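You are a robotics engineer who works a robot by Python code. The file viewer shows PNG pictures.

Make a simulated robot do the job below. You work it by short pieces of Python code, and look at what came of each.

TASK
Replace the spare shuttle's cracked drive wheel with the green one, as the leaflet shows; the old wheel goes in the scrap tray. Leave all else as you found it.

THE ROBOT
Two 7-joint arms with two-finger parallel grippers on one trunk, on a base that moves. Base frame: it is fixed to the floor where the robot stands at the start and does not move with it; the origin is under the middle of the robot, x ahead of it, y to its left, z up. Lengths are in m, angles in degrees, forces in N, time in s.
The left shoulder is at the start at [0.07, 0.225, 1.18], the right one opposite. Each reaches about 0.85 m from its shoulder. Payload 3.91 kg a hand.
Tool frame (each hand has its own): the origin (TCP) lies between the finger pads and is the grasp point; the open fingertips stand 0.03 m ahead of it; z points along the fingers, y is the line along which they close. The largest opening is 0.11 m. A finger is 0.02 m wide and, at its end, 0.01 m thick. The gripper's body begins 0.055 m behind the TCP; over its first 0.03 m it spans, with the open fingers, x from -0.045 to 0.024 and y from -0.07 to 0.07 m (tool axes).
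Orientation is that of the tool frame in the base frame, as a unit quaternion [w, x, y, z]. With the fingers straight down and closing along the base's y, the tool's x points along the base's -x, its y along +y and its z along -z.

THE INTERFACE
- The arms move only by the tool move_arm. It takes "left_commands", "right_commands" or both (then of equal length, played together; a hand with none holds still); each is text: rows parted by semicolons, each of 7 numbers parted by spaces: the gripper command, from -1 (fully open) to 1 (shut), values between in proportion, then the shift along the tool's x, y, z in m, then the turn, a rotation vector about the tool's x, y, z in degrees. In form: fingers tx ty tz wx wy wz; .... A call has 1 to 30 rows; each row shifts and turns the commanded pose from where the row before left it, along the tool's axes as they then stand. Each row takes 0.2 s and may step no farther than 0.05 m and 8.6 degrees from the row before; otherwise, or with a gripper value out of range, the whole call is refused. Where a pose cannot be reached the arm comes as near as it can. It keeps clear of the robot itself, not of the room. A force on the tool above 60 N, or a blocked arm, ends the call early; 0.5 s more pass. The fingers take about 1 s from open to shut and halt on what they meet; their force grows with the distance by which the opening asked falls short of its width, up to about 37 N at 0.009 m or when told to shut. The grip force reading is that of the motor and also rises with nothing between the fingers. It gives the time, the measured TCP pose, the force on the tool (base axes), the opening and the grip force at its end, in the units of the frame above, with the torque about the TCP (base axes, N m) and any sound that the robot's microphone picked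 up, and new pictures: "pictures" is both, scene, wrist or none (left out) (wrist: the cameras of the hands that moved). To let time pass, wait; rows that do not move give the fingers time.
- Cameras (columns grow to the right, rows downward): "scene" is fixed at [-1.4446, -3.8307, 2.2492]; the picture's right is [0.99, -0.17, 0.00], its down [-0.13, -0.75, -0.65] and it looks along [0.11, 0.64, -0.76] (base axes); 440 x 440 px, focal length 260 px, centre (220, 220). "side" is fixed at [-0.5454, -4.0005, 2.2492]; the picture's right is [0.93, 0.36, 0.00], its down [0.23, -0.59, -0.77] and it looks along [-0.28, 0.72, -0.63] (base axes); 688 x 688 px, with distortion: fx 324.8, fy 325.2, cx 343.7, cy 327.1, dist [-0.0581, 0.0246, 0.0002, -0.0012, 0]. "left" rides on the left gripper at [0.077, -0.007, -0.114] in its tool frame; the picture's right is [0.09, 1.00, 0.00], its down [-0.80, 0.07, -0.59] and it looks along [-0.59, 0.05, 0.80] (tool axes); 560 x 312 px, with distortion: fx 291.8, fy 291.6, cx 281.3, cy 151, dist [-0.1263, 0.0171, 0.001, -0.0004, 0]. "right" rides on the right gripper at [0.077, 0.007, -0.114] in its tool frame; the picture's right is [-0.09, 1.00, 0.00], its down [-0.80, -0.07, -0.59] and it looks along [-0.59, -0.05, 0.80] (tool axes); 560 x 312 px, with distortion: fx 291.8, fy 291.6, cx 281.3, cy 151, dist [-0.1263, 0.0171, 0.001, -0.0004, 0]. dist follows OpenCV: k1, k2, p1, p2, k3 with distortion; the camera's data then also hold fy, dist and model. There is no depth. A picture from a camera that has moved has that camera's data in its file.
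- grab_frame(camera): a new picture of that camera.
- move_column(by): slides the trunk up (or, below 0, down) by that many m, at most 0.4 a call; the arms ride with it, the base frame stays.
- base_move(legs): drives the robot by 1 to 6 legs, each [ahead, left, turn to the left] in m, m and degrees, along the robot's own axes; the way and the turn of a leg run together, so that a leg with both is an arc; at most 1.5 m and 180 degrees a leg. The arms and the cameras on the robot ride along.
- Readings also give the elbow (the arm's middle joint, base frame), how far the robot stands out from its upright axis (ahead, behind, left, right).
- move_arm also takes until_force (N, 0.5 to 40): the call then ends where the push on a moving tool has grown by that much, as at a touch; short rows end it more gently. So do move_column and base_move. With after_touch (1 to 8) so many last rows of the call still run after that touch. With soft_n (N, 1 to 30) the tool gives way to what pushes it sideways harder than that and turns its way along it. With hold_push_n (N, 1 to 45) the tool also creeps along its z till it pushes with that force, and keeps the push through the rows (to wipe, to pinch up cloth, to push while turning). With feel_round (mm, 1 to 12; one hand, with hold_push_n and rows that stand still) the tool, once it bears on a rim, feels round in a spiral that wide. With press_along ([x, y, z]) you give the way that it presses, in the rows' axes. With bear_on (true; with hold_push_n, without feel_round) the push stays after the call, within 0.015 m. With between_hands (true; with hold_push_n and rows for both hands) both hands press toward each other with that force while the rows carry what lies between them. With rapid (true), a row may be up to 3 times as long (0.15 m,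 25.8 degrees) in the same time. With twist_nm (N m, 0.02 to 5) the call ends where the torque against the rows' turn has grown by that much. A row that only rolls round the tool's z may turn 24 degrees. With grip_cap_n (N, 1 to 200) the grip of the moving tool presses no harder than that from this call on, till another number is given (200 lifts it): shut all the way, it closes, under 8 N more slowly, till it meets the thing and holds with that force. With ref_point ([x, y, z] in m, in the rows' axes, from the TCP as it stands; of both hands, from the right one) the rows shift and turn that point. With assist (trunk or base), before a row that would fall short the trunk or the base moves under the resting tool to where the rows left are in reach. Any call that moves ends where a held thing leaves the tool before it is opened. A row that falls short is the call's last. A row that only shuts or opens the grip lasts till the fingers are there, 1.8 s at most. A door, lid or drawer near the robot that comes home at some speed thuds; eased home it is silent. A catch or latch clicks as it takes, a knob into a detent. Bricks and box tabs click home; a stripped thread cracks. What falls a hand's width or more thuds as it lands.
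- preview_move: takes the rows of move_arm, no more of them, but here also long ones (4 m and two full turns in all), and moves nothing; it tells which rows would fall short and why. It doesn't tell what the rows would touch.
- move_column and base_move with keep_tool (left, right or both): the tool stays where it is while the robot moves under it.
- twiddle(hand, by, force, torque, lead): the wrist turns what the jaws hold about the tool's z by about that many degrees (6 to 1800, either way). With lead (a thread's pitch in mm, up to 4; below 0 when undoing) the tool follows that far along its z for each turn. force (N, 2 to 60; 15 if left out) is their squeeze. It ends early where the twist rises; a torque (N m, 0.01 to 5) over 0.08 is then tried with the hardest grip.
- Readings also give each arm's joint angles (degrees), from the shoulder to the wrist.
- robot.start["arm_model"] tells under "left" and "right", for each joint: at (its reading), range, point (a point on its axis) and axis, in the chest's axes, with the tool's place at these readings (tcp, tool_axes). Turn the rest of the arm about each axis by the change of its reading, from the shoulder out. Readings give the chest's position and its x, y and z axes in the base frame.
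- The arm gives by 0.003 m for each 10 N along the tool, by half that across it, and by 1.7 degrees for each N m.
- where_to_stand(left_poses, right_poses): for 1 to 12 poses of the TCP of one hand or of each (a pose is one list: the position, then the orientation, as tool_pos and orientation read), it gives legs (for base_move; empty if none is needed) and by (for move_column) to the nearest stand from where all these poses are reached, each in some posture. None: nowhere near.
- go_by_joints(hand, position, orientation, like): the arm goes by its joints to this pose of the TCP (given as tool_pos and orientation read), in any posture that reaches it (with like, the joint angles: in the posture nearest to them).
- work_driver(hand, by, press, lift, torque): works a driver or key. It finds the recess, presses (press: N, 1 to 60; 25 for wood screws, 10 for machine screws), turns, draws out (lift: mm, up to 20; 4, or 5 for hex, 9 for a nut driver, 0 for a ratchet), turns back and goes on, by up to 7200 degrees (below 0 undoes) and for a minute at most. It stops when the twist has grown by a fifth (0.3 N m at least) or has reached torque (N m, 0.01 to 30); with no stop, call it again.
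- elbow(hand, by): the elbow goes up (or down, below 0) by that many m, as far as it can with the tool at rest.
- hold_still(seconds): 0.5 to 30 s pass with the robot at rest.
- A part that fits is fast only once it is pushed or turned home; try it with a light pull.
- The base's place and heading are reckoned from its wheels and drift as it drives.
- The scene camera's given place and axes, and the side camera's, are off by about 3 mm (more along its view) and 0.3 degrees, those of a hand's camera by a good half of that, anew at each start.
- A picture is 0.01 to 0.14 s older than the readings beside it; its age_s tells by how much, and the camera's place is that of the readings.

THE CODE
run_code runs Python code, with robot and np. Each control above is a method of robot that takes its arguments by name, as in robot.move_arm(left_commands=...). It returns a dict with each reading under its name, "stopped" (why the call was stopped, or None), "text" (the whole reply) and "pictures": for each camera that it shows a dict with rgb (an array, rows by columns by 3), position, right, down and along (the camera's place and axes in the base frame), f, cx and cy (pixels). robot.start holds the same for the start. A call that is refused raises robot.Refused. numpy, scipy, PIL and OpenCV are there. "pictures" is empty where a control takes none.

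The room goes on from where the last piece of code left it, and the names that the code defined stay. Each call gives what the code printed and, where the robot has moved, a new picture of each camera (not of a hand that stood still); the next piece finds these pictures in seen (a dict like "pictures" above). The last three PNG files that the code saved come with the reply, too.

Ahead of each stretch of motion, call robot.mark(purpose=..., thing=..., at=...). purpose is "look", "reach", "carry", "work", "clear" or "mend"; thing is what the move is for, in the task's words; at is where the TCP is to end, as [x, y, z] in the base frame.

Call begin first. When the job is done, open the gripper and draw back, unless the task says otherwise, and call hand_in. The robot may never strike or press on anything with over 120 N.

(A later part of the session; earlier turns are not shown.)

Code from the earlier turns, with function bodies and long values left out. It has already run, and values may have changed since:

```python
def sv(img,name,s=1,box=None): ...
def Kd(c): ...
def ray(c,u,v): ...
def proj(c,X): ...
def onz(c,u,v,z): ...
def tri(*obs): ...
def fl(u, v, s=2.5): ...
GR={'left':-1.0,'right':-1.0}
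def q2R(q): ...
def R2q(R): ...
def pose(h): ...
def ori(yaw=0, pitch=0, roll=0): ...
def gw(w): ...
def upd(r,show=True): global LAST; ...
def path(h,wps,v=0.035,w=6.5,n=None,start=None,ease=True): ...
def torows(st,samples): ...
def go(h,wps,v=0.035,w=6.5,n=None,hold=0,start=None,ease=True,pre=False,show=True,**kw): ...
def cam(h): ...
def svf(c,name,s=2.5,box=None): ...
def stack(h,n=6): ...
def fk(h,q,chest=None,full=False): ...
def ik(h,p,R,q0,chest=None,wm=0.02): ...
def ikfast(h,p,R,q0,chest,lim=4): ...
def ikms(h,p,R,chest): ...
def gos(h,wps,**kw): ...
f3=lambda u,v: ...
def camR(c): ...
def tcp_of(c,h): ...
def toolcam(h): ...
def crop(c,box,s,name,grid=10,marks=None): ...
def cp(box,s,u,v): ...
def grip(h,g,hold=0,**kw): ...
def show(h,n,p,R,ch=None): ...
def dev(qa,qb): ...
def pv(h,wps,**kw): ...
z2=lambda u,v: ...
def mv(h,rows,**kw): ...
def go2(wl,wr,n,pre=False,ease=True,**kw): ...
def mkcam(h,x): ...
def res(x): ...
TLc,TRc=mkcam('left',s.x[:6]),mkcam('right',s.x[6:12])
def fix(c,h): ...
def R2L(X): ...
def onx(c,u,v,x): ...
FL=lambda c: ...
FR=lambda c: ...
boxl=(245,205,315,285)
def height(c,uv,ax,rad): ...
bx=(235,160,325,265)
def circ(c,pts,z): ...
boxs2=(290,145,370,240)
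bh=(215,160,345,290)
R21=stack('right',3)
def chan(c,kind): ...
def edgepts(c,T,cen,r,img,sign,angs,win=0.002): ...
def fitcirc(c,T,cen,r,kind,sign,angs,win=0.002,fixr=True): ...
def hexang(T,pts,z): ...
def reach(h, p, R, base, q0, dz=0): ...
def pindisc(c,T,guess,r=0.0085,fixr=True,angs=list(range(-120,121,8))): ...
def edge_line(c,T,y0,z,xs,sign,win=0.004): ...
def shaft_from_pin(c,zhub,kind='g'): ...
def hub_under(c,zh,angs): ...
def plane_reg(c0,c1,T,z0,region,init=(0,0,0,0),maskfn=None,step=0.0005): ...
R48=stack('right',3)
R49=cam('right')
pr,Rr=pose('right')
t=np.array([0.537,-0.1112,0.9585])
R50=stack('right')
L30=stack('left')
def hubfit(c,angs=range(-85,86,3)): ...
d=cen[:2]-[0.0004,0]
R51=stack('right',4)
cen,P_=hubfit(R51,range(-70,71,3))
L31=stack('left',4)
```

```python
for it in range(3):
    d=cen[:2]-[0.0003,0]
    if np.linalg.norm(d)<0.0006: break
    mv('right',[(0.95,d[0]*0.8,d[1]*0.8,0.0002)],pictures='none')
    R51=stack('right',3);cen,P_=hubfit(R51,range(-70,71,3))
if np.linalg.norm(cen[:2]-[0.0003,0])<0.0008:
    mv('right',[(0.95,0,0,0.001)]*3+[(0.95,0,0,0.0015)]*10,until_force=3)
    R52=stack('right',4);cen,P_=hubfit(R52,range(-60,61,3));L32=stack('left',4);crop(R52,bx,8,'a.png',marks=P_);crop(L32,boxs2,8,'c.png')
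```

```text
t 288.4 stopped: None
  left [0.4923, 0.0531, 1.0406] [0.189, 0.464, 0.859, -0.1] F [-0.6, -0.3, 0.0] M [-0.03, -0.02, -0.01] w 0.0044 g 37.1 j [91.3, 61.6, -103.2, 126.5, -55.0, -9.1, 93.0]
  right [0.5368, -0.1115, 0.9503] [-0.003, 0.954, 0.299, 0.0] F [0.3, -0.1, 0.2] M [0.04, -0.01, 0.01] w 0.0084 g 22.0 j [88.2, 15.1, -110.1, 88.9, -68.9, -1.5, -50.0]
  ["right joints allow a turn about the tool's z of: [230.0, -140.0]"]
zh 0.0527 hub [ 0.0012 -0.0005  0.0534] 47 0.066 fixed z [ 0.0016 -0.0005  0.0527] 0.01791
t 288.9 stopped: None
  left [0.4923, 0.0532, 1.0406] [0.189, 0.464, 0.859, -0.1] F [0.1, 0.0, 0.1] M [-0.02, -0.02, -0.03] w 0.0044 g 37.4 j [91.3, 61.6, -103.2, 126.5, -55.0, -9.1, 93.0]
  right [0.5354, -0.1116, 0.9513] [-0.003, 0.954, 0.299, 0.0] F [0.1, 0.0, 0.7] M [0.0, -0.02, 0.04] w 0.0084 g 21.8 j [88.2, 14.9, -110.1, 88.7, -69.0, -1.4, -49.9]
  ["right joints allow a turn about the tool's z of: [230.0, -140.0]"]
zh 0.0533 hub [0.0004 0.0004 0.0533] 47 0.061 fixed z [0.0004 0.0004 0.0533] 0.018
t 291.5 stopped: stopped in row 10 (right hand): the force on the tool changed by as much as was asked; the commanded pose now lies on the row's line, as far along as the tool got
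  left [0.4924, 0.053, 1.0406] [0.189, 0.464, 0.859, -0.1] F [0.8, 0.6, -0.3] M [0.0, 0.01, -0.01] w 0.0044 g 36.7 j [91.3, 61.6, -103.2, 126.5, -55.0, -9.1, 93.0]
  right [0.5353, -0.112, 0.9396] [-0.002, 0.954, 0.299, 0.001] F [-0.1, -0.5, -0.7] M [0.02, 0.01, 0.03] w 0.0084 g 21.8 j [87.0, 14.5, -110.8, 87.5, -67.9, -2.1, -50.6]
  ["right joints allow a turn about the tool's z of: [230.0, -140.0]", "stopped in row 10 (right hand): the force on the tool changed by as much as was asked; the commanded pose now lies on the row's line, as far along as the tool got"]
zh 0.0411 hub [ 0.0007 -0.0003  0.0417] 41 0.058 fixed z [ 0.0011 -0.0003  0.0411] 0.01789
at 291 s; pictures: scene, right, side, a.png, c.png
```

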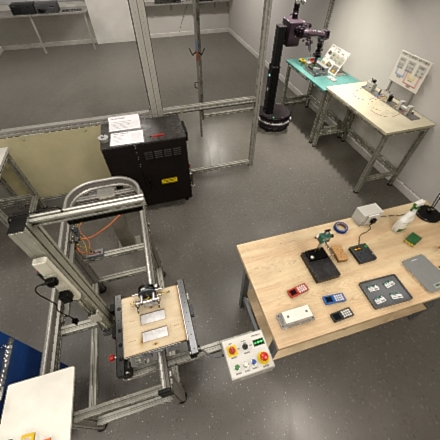

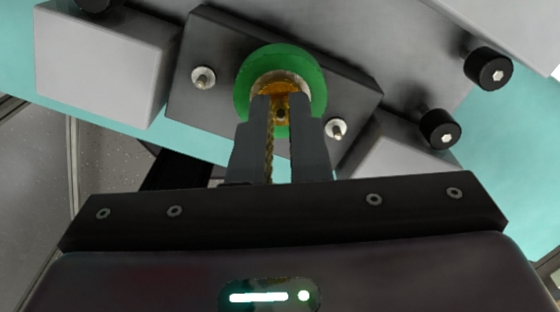

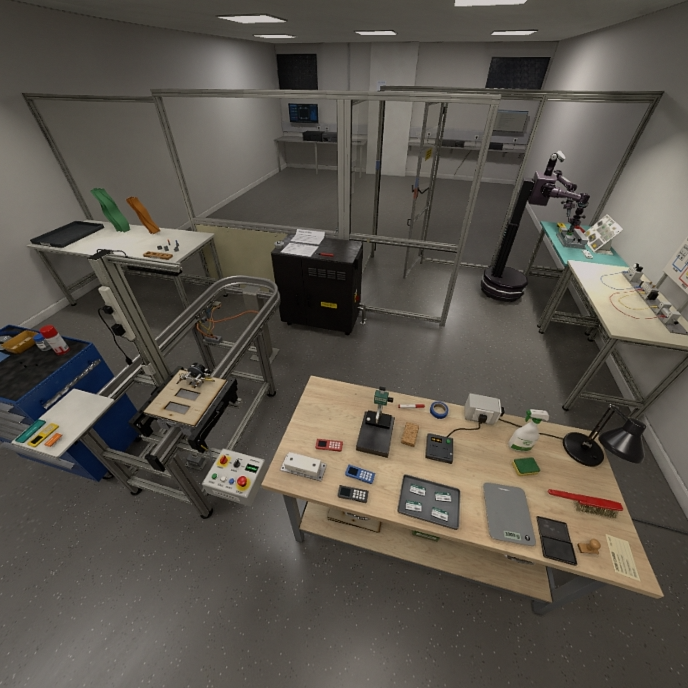

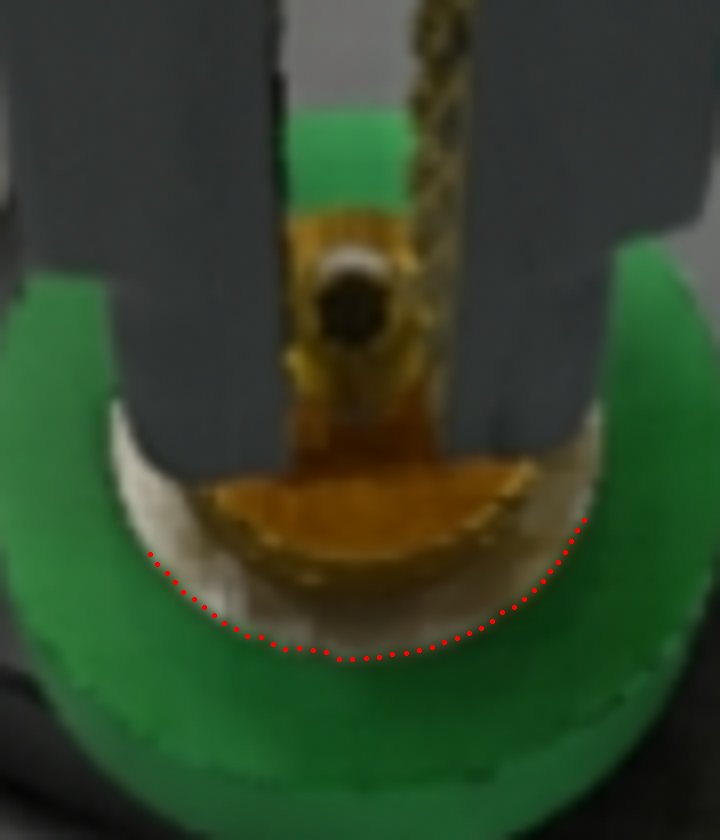

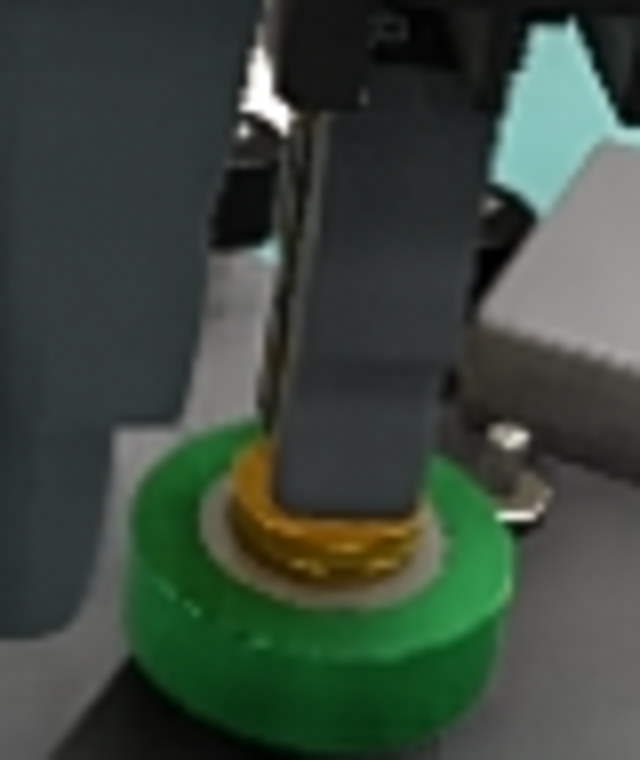

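```python
robot.mark(purpose='work',thing='wheel screw (run in by hand)',at=[0.536,-0.112,0.9365])
mv('right',[(0.95,),(0.95,)]+[(0.95,0,0,0,0,0,10)]+[(0.95,0,0,0,0,0,18)]*10+[(0.95,0,0,0,0,0,10)],hold_push_n=3,twist_nm=0.2)
R53=stack('right',4);cen,P_=hubfit(R53,range(-60,61,3));L33=stack('left',4);crop(R53,bx,8,'a.png',marks=P_);crop(L33,boxs2,8,'c.png')
```

```text
t 294.7 stopped: None
  left [0.4923, 0.0531, 1.0406] [0.189, 0.464, 0.859, -0.1] F [-0.6, -0.2, 0.3] M [0.0, 0.01, 0.01] w 0.0044 g 37.1 j [91.3, 61.6, -103.2, 126.5, -55.0, -9.1, 92.9]
  right [0.5367, -0.1102, 0.9396] [0.0, -0.128, 0.992, -0.001] F [0.9, -0.5, 3.0] M [0.0, 0.0, 0.0] w 0.0084 g 22.1 j [68.8, 16.7, -85.6, 82.3, -85.1, -20.0, 140.3]
  ["right joints allow a turn about the tool's z of: [30.0, -340.0]"]
zh 0.0404 hub [0.0011 0.0004 0.0401] 41 0.061 fixed z [0.001  0.0004 0.0404] 0.01803
at 295 s; pictures: scene, right, side, a.png, c.png
```

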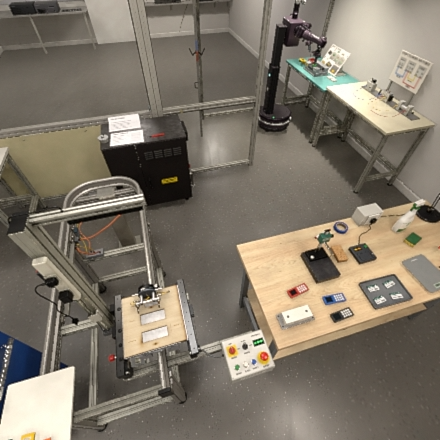

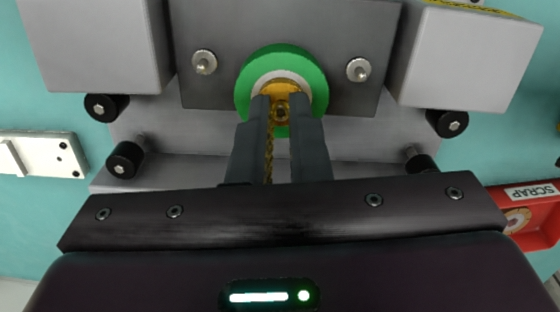

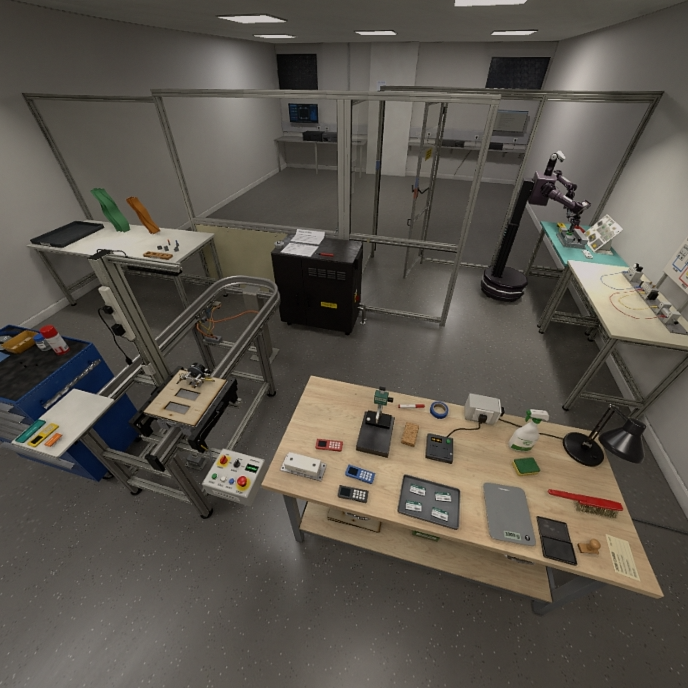

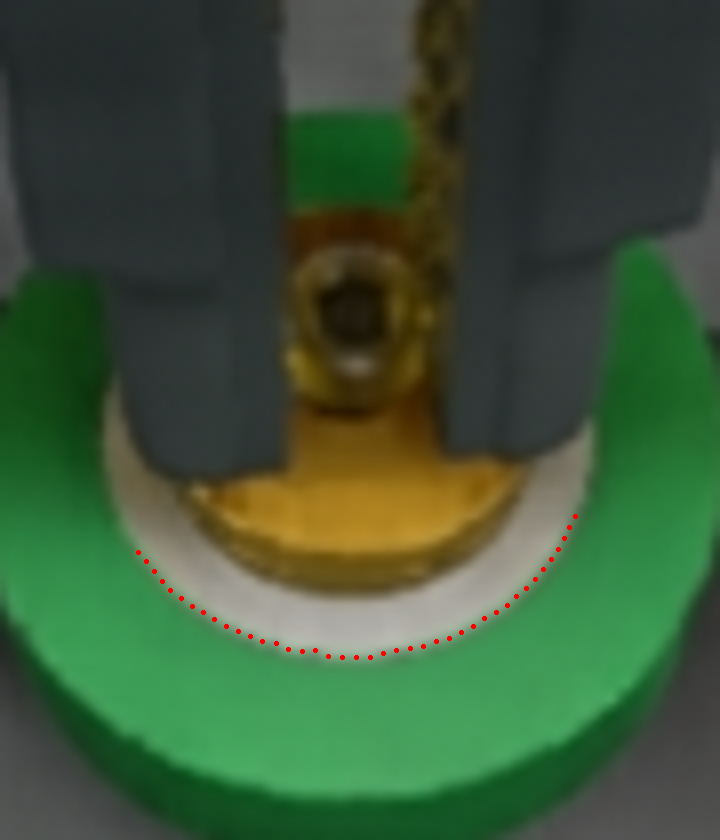

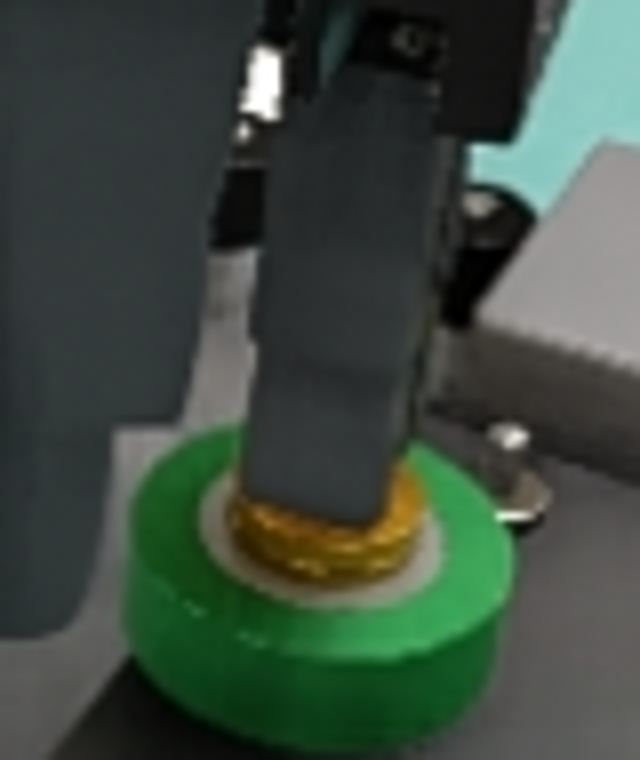

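```python
r=upd(robot.twiddle(hand='right',by=1500,force=15,lead=0.8))
R54=stack('right',4);cen,P_=hubfit(R54,range(-50,51,3));L34=stack('left',4);crop(R54,bx,8,'a.png');crop(L34,boxs2,8,'c.png')
```

```text
t 358.0 stopped: None
  left [0.4923, 0.0531, 1.0406] [0.189, 0.464, 0.859, -0.1] F [-1.0, -0.9, 0.3] M [-0.05, 0.0, -0.02] w 0.0044 g 37.3 j [91.2, 61.6, -103.2, 126.5, -54.9, -9.2, 92.8]
  right [0.5373, -0.1108, 0.9345] [0.003, -0.038, 0.999, -0.001] F [-0.1, -0.2, -0.3] M [0.01, -0.01, 0.01] w 0.0153 g 0.1 j [69.3, 16.7, -87.1, 82.5, -83.9, -19.7, 150.9]
  ['fingers rolled: 1090.0', 'strokes: 7']
zh 0.0373 hub [0.0026 0.0002 0.0341] 34 0.059 fixed z [0.0011 0.     0.0373] 0.01835
at 358 s; pictures: scene, right, side, a.png, c.png
```

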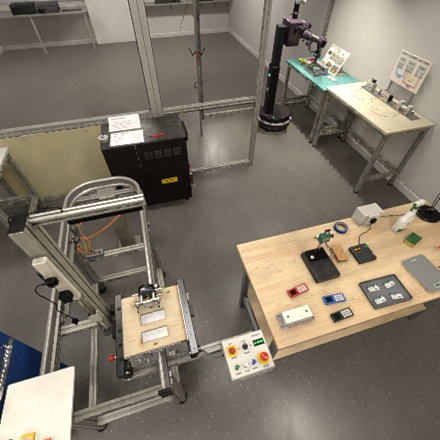

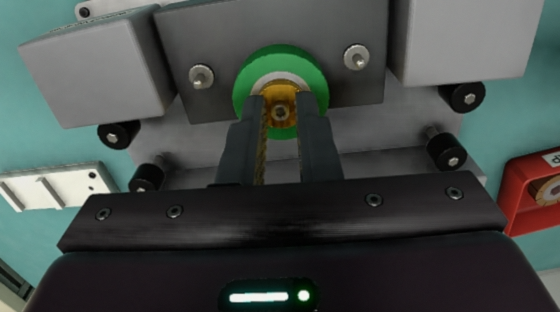

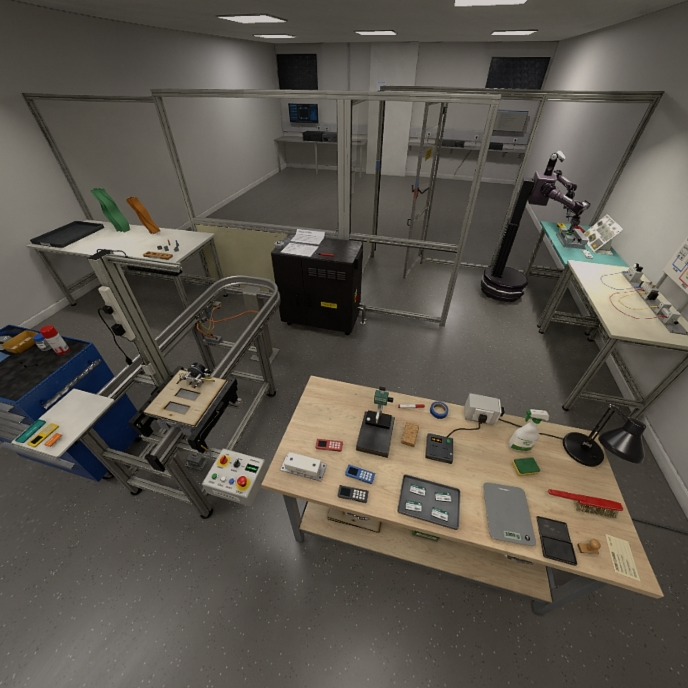

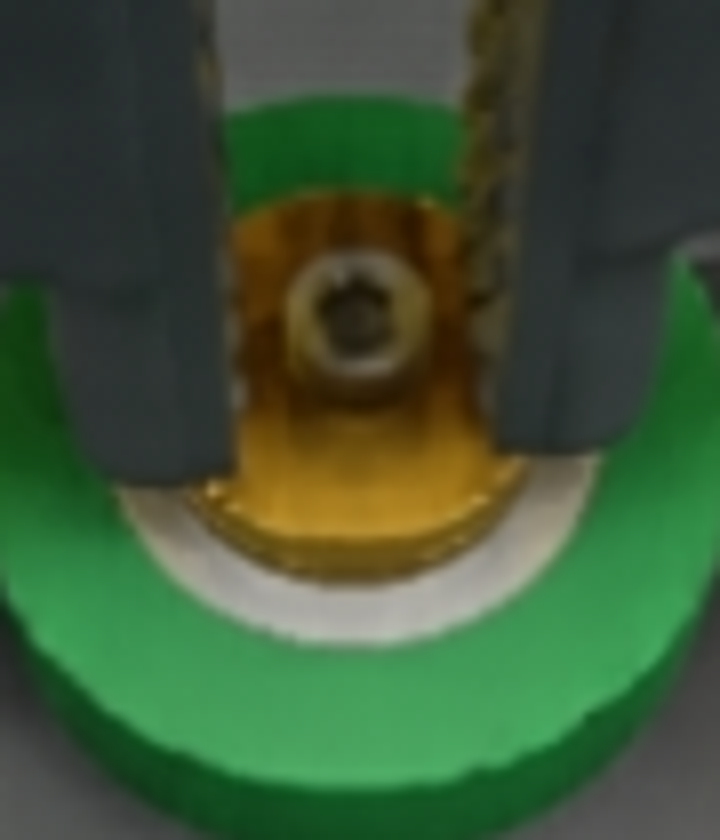

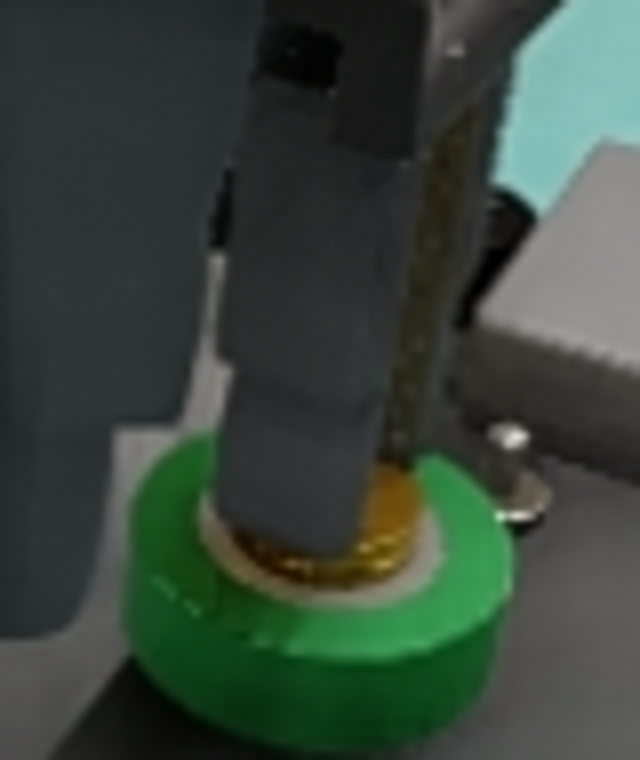

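```python
GR['right']=gw(0.0153)
pr,Rr=pose('right')
robot.mark(purpose='clear',thing='wheel screw',at=[0.497,-0.247,0.985])
gos('right',[(pr+[0,0,0.025],Rr,gw(0.03)),((0.525,-0.165,0.985),ori(35,15),gw(0.05)),((0.497,-0.247,0.985),ori(64,35),gw(0.05))],v=0.03,pictures='none')
SCREW=np.array([0.5365,-0.1115,0.912])
t=SCREW+[0,0,0.092+0.011]
robot.mark(purpose='reach',thing='wheel screw (with the hex key)',at=t.round(3).tolist())
gos('left',[((0.53,-0.085,1.04),ori(-57,4),None),(t+[0,0,0.008],ori(-57),None),(t,ori(-57),None)],v=0.025)
L35=stack('left');R55=stack('right');crop(L35,boxl,12,'a.png');boxr=(205,140,305,240);crop(R55,boxr,10,'b.png')
```

```text
t 362.1 stopped: None
  left [0.4923, 0.0517, 1.0399] [0.189, 0.464, 0.86, -0.099] F [-0.1, 0.4, 0.2] M [0.0, -0.01, -0.01] w 0.0044 g 36.9 j [91.0, 61.5, -103.3, 126.2, -54.7, -9.2, 92.7]
  right [0.4958, -0.2475, 0.9866] [0.255, -0.505, 0.809, 0.162] F [0.5, -0.7, 0.0] M [-0.02, 0.01, 0.0] w 0.0505 g 0.1 j [82.0, 72.3, -110.1, 122.0, -33.4, -4.5, 67.6]
  ["right joints allow a turn about the tool's z of: [100.0, -240.0]"]
t 364.6 stopped: None
  left [0.536, -0.1113, 1.0146] [0.003, 0.478, 0.878, 0.0] F [-0.7, -0.3, -0.5] M [0.02, 0.0, 0.01] w 0.0044 g 36.6 j [100.9, 4.5, -112.4, 87.4, -68.6, 11.4, 114.8]
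  right [0.4958, -0.2475, 0.9868] [0.255, -0.505, 0.809, 0.161] F [0.6, -0.2, 0.1] M [0.03, -0.01, 0.02] w 0.0505 g 0.0 j [82.3, 73.0, -108.4, 123.2, -35.2, -4.4, 68.7]
  ["left joints allow a turn about the tool's z of: [310.0, -60.0]"]
at 365 s; pictures: scene, right, left, side, a.png, b.png
```

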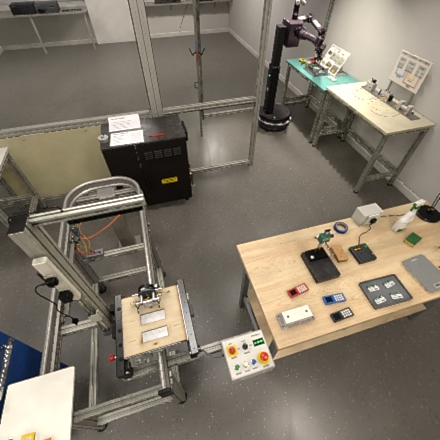

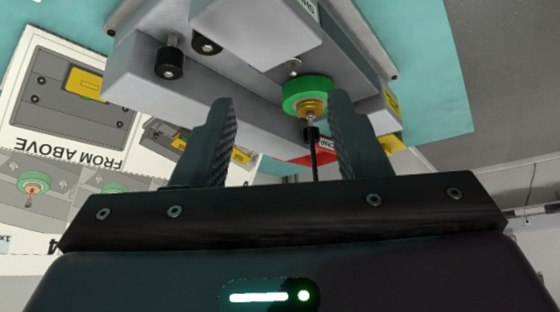

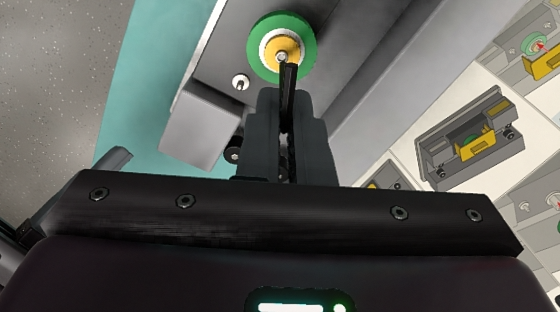

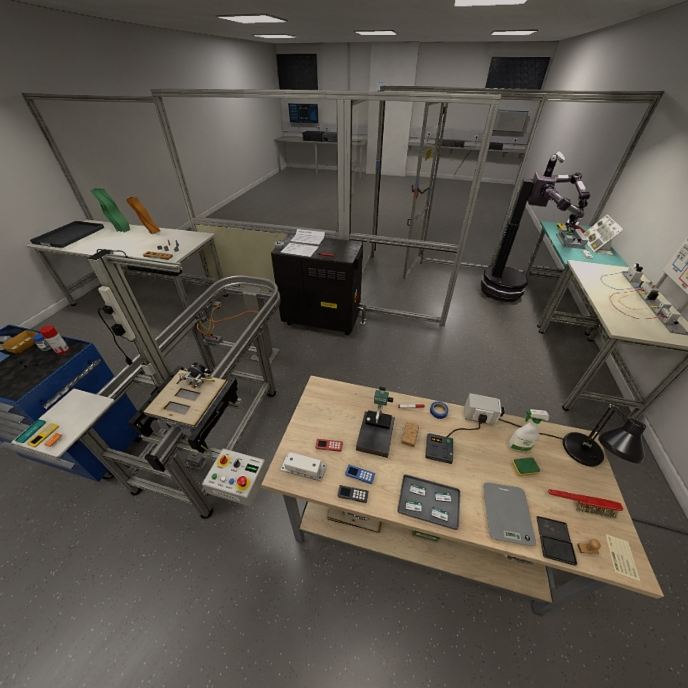

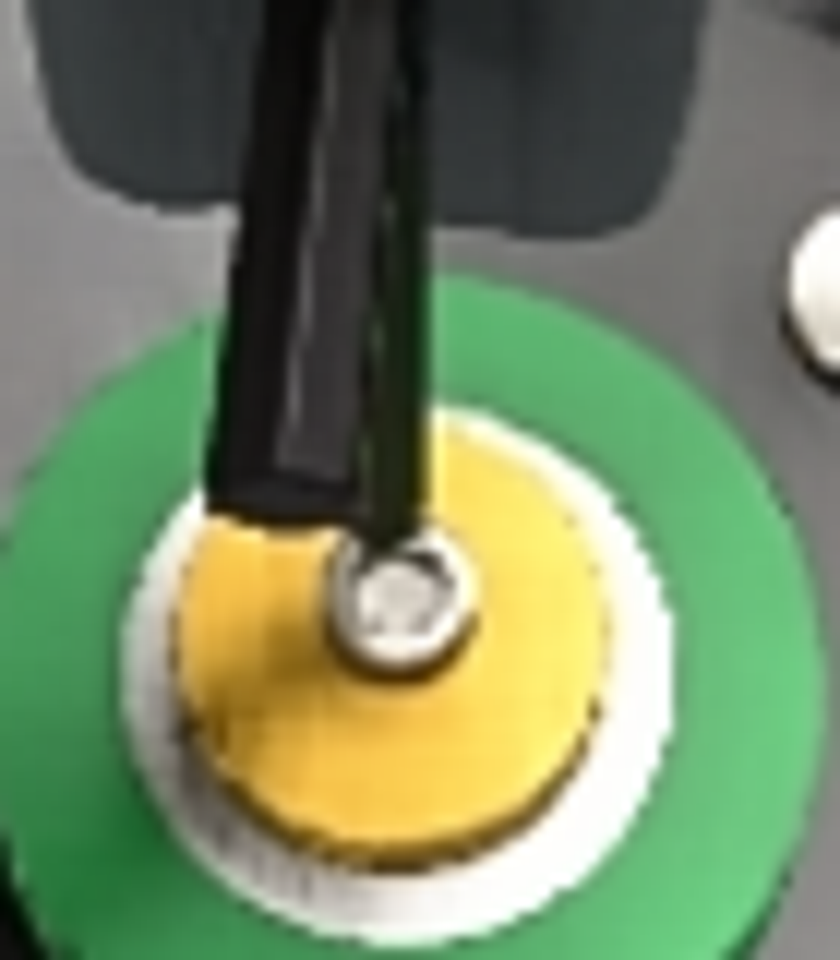

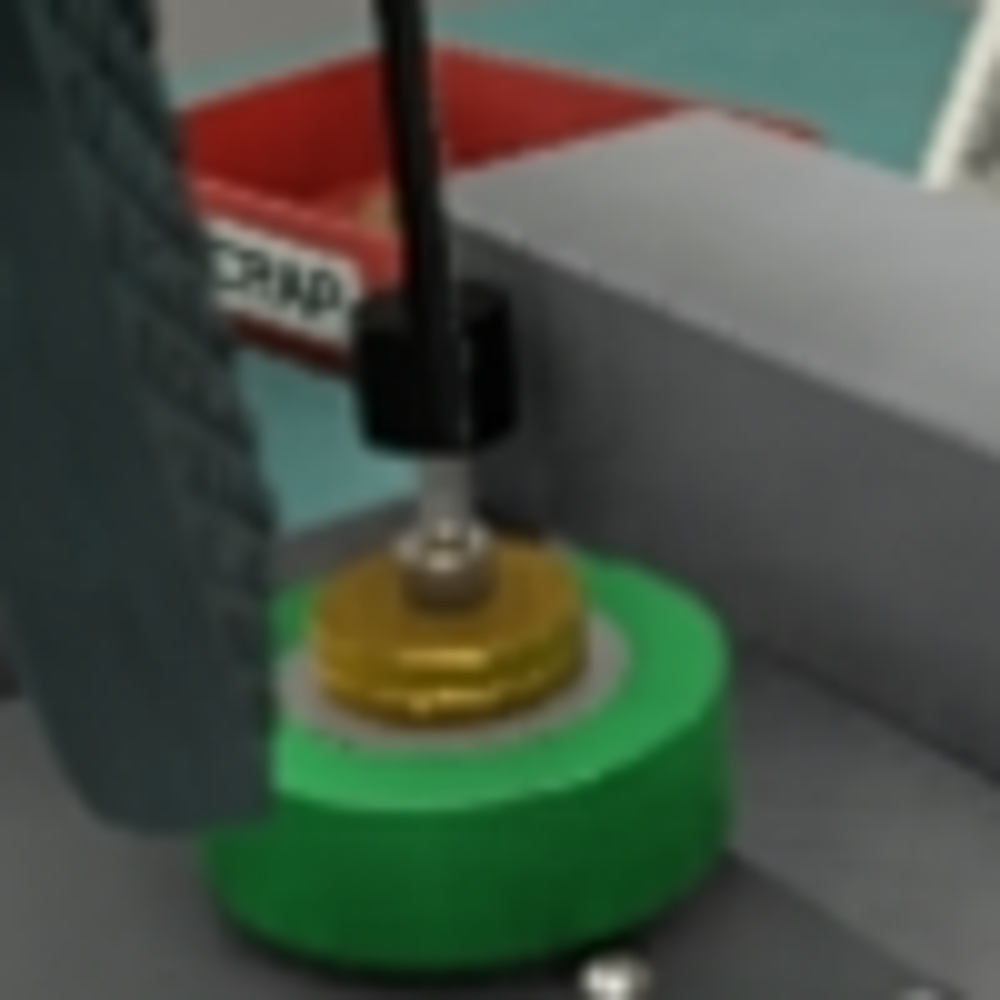

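```python
d=onz(TLc,*cp(boxl,12,402,593),0.103)-np.array([0.0006,0,0.103]);print(d)
mv('left',[(1,d[0]*0.6,d[1]*0.6,0.003),(1,d[0]*0.4,d[1]*0.4,0.002)],pictures='none')
robot.mark(purpose='work',thing='wheel screw (tighten with the hex key)',at=[0.5365,-0.1115,1.001])
r=upd(robot.work_driver(hand='left',by=900,press=10,lift=5))
L36=stack('left');R56=stack('right');crop(L36,(225,170,335,312),7,'a.png');crop(R56,boxr,10,'b.png')
```

```text
[ 0.0009 -0.0009 -0.    ]
t 365.4 stopped: None
  left [0.5372, -0.1126, 1.0093] [-0.004, 0.479, 0.878, -0.002] F [0.6, -0.4, -0.6] M [-0.01, 0.01, -0.02] w 0.0044 g 36.7 j [100.2, 4.0, -112.7, 86.4, -68.5, 11.7, 114.4]
  right [0.4958, -0.2478, 0.9859] [0.255, -0.505, 0.808, 0.162] F [0.4, -0.8, 0.5] M [-0.02, -0.01, -0.01] w 0.0505 g 0.1 j [82.2, 73.0, -108.5, 123.2, -35.2, -4.4, 68.6]
  ["left joints allow a turn about the tool's z of: [310.0, -60.0]"]
t 428.2 stopped: the bit has found no recess
  left [0.5389, -0.1113, 1.0001] [-0.001, 0.966, 0.257, -0.006] F [-1.0, 0.4, -1.1] M [0.04, 0.1, 0.0] w 0.0044 g 37.4 j [98.5, 4.2, -112.0, 85.4, -69.3, 10.6, 20.1]
  right [0.4957, -0.2478, 0.9858] [0.255, -0.505, 0.808, 0.162] F [-0.2, -0.5, 0.2] M [0.01, 0.05, 0.0] w 0.0505 g 0.0 j [82.6, 73.2, -108.3, 123.5, -35.7, -4.2, 68.9]
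  ['turned: 0.0', 'stopped: the bit has found no recess']
at 428 s; pictures: scene, left, side, a.png, b.png
```

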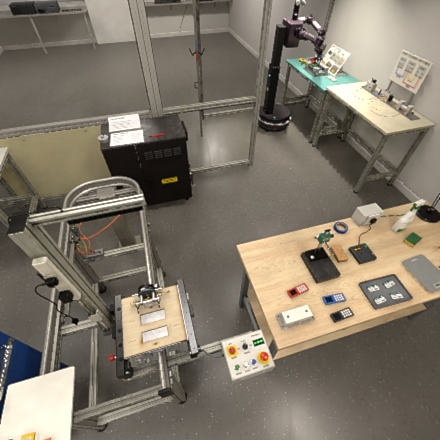

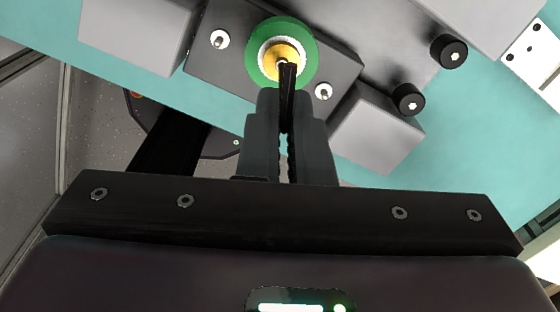

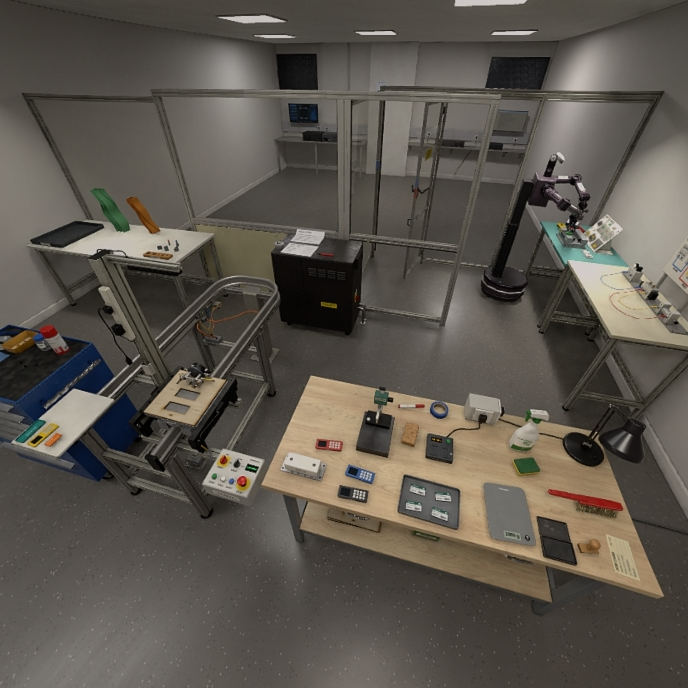

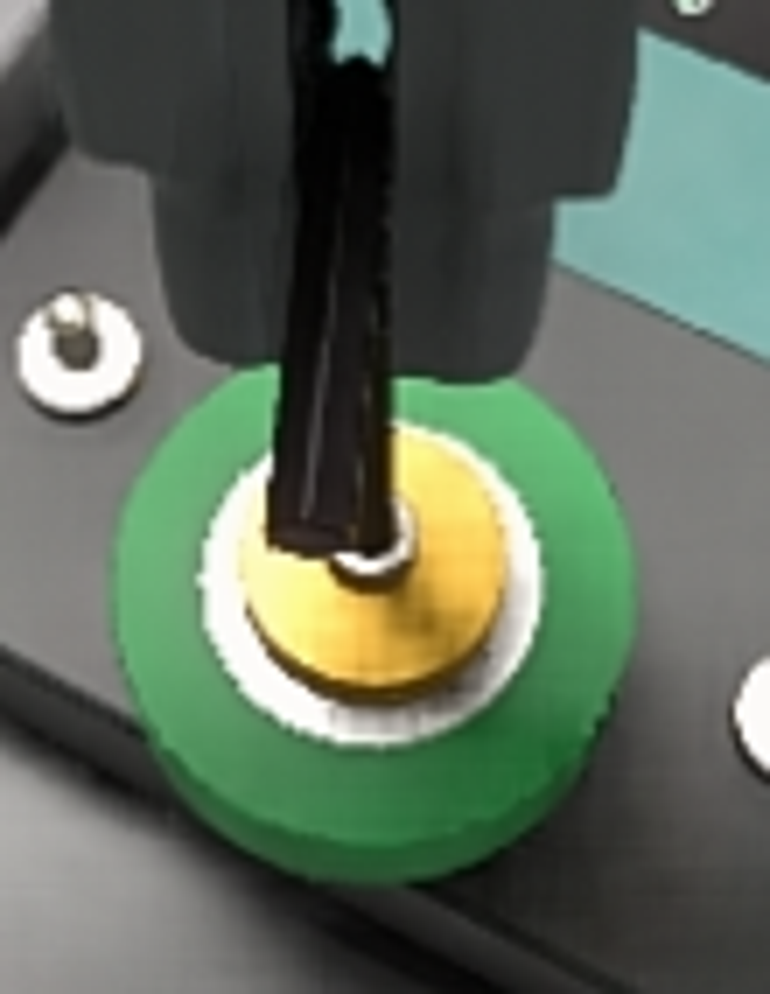

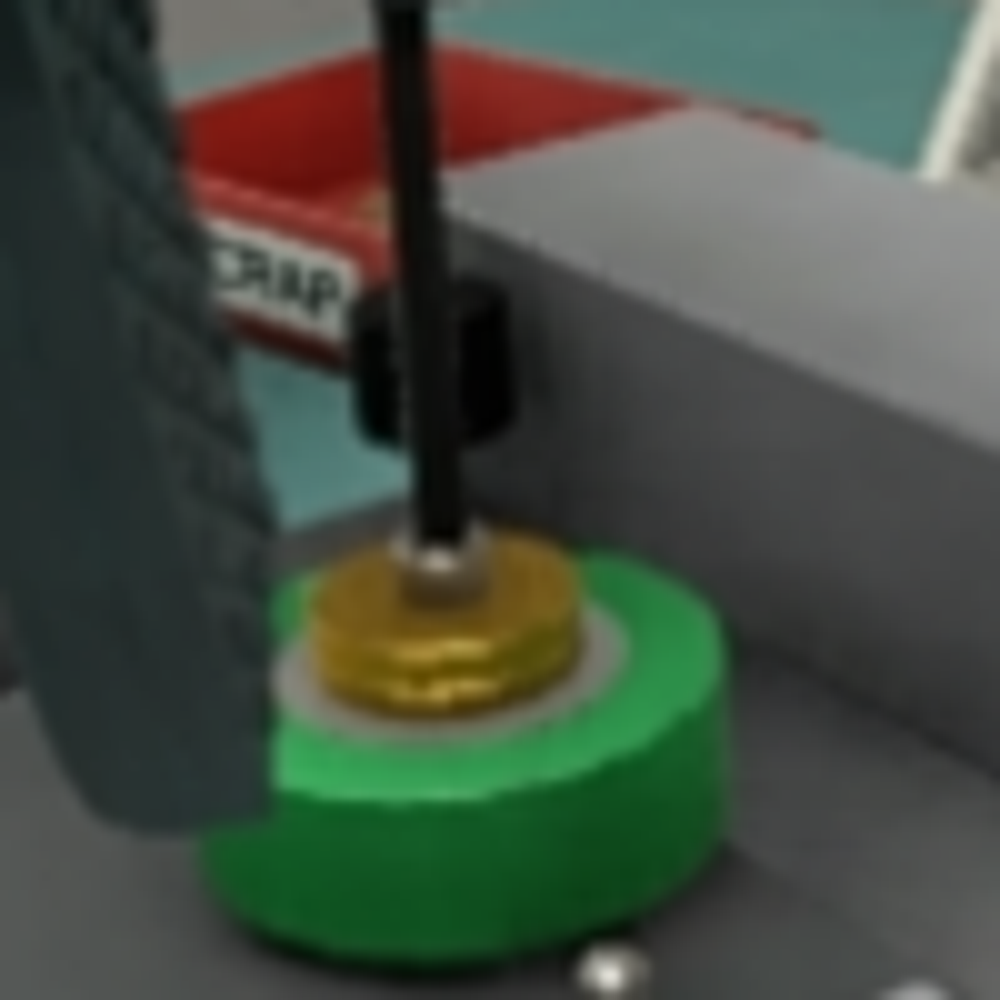

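```python
robot.mark(purpose='work',thing='wheel screw (tighten with the hex key)',at=[0.538,-0.1113,1.0])
def yawof(h):
    R=pose(h)[1];return float(np.degrees(np.arctan2(*(-R.as_matrix()[:2,0])[::-1])))
y0=yawof('left')
mv('left',[(1,),(1,)]+[(1,0,0,0,0,0,5)]*28,hold_push_n=7,twist_nm=0.3)
print(y0,yawof('left'))
L37=stack('left',3);R57=stack('right',3);crop(L37,(225,170,335,312),7,'a.png');crop(R57,boxr,10,'b.png')
```

```text
t 436.5 stopped: stopped in row 20 (left hand): the torque grew by the amount asked; the commanded pose is now the measured one
  left [0.5388, -0.1116, 0.9999] [0.006, 0.886, -0.465, -0.006] F [-2.5, 0.8, -1.5] M [-0.03, 0.05, 0.14] w 0.0046 g 36.9 j [107.9, 0.0, -124.1, 88.3, -56.0, 19.5, -57.7]
  right [0.4958, -0.2476, 0.986] [0.255, -0.505, 0.808, 0.162] F [-0.8, -0.4, 0.2] M [0.01, 0.01, 0.02] w 0.0505 g 0.0 j [82.6, 73.2, -108.2, 123.4, -35.7, -4.2, 69.0]
  ["left joints allow a turn about the tool's z of: [130.0, -240.0]", 'stopped in row 20 (left hand): the torque grew by the amount asked; the commanded pose is now the measured one']
-150.20203103389642 124.61392347924219
at 436 s; pictures: scene, left, side, a.png, b.png
```

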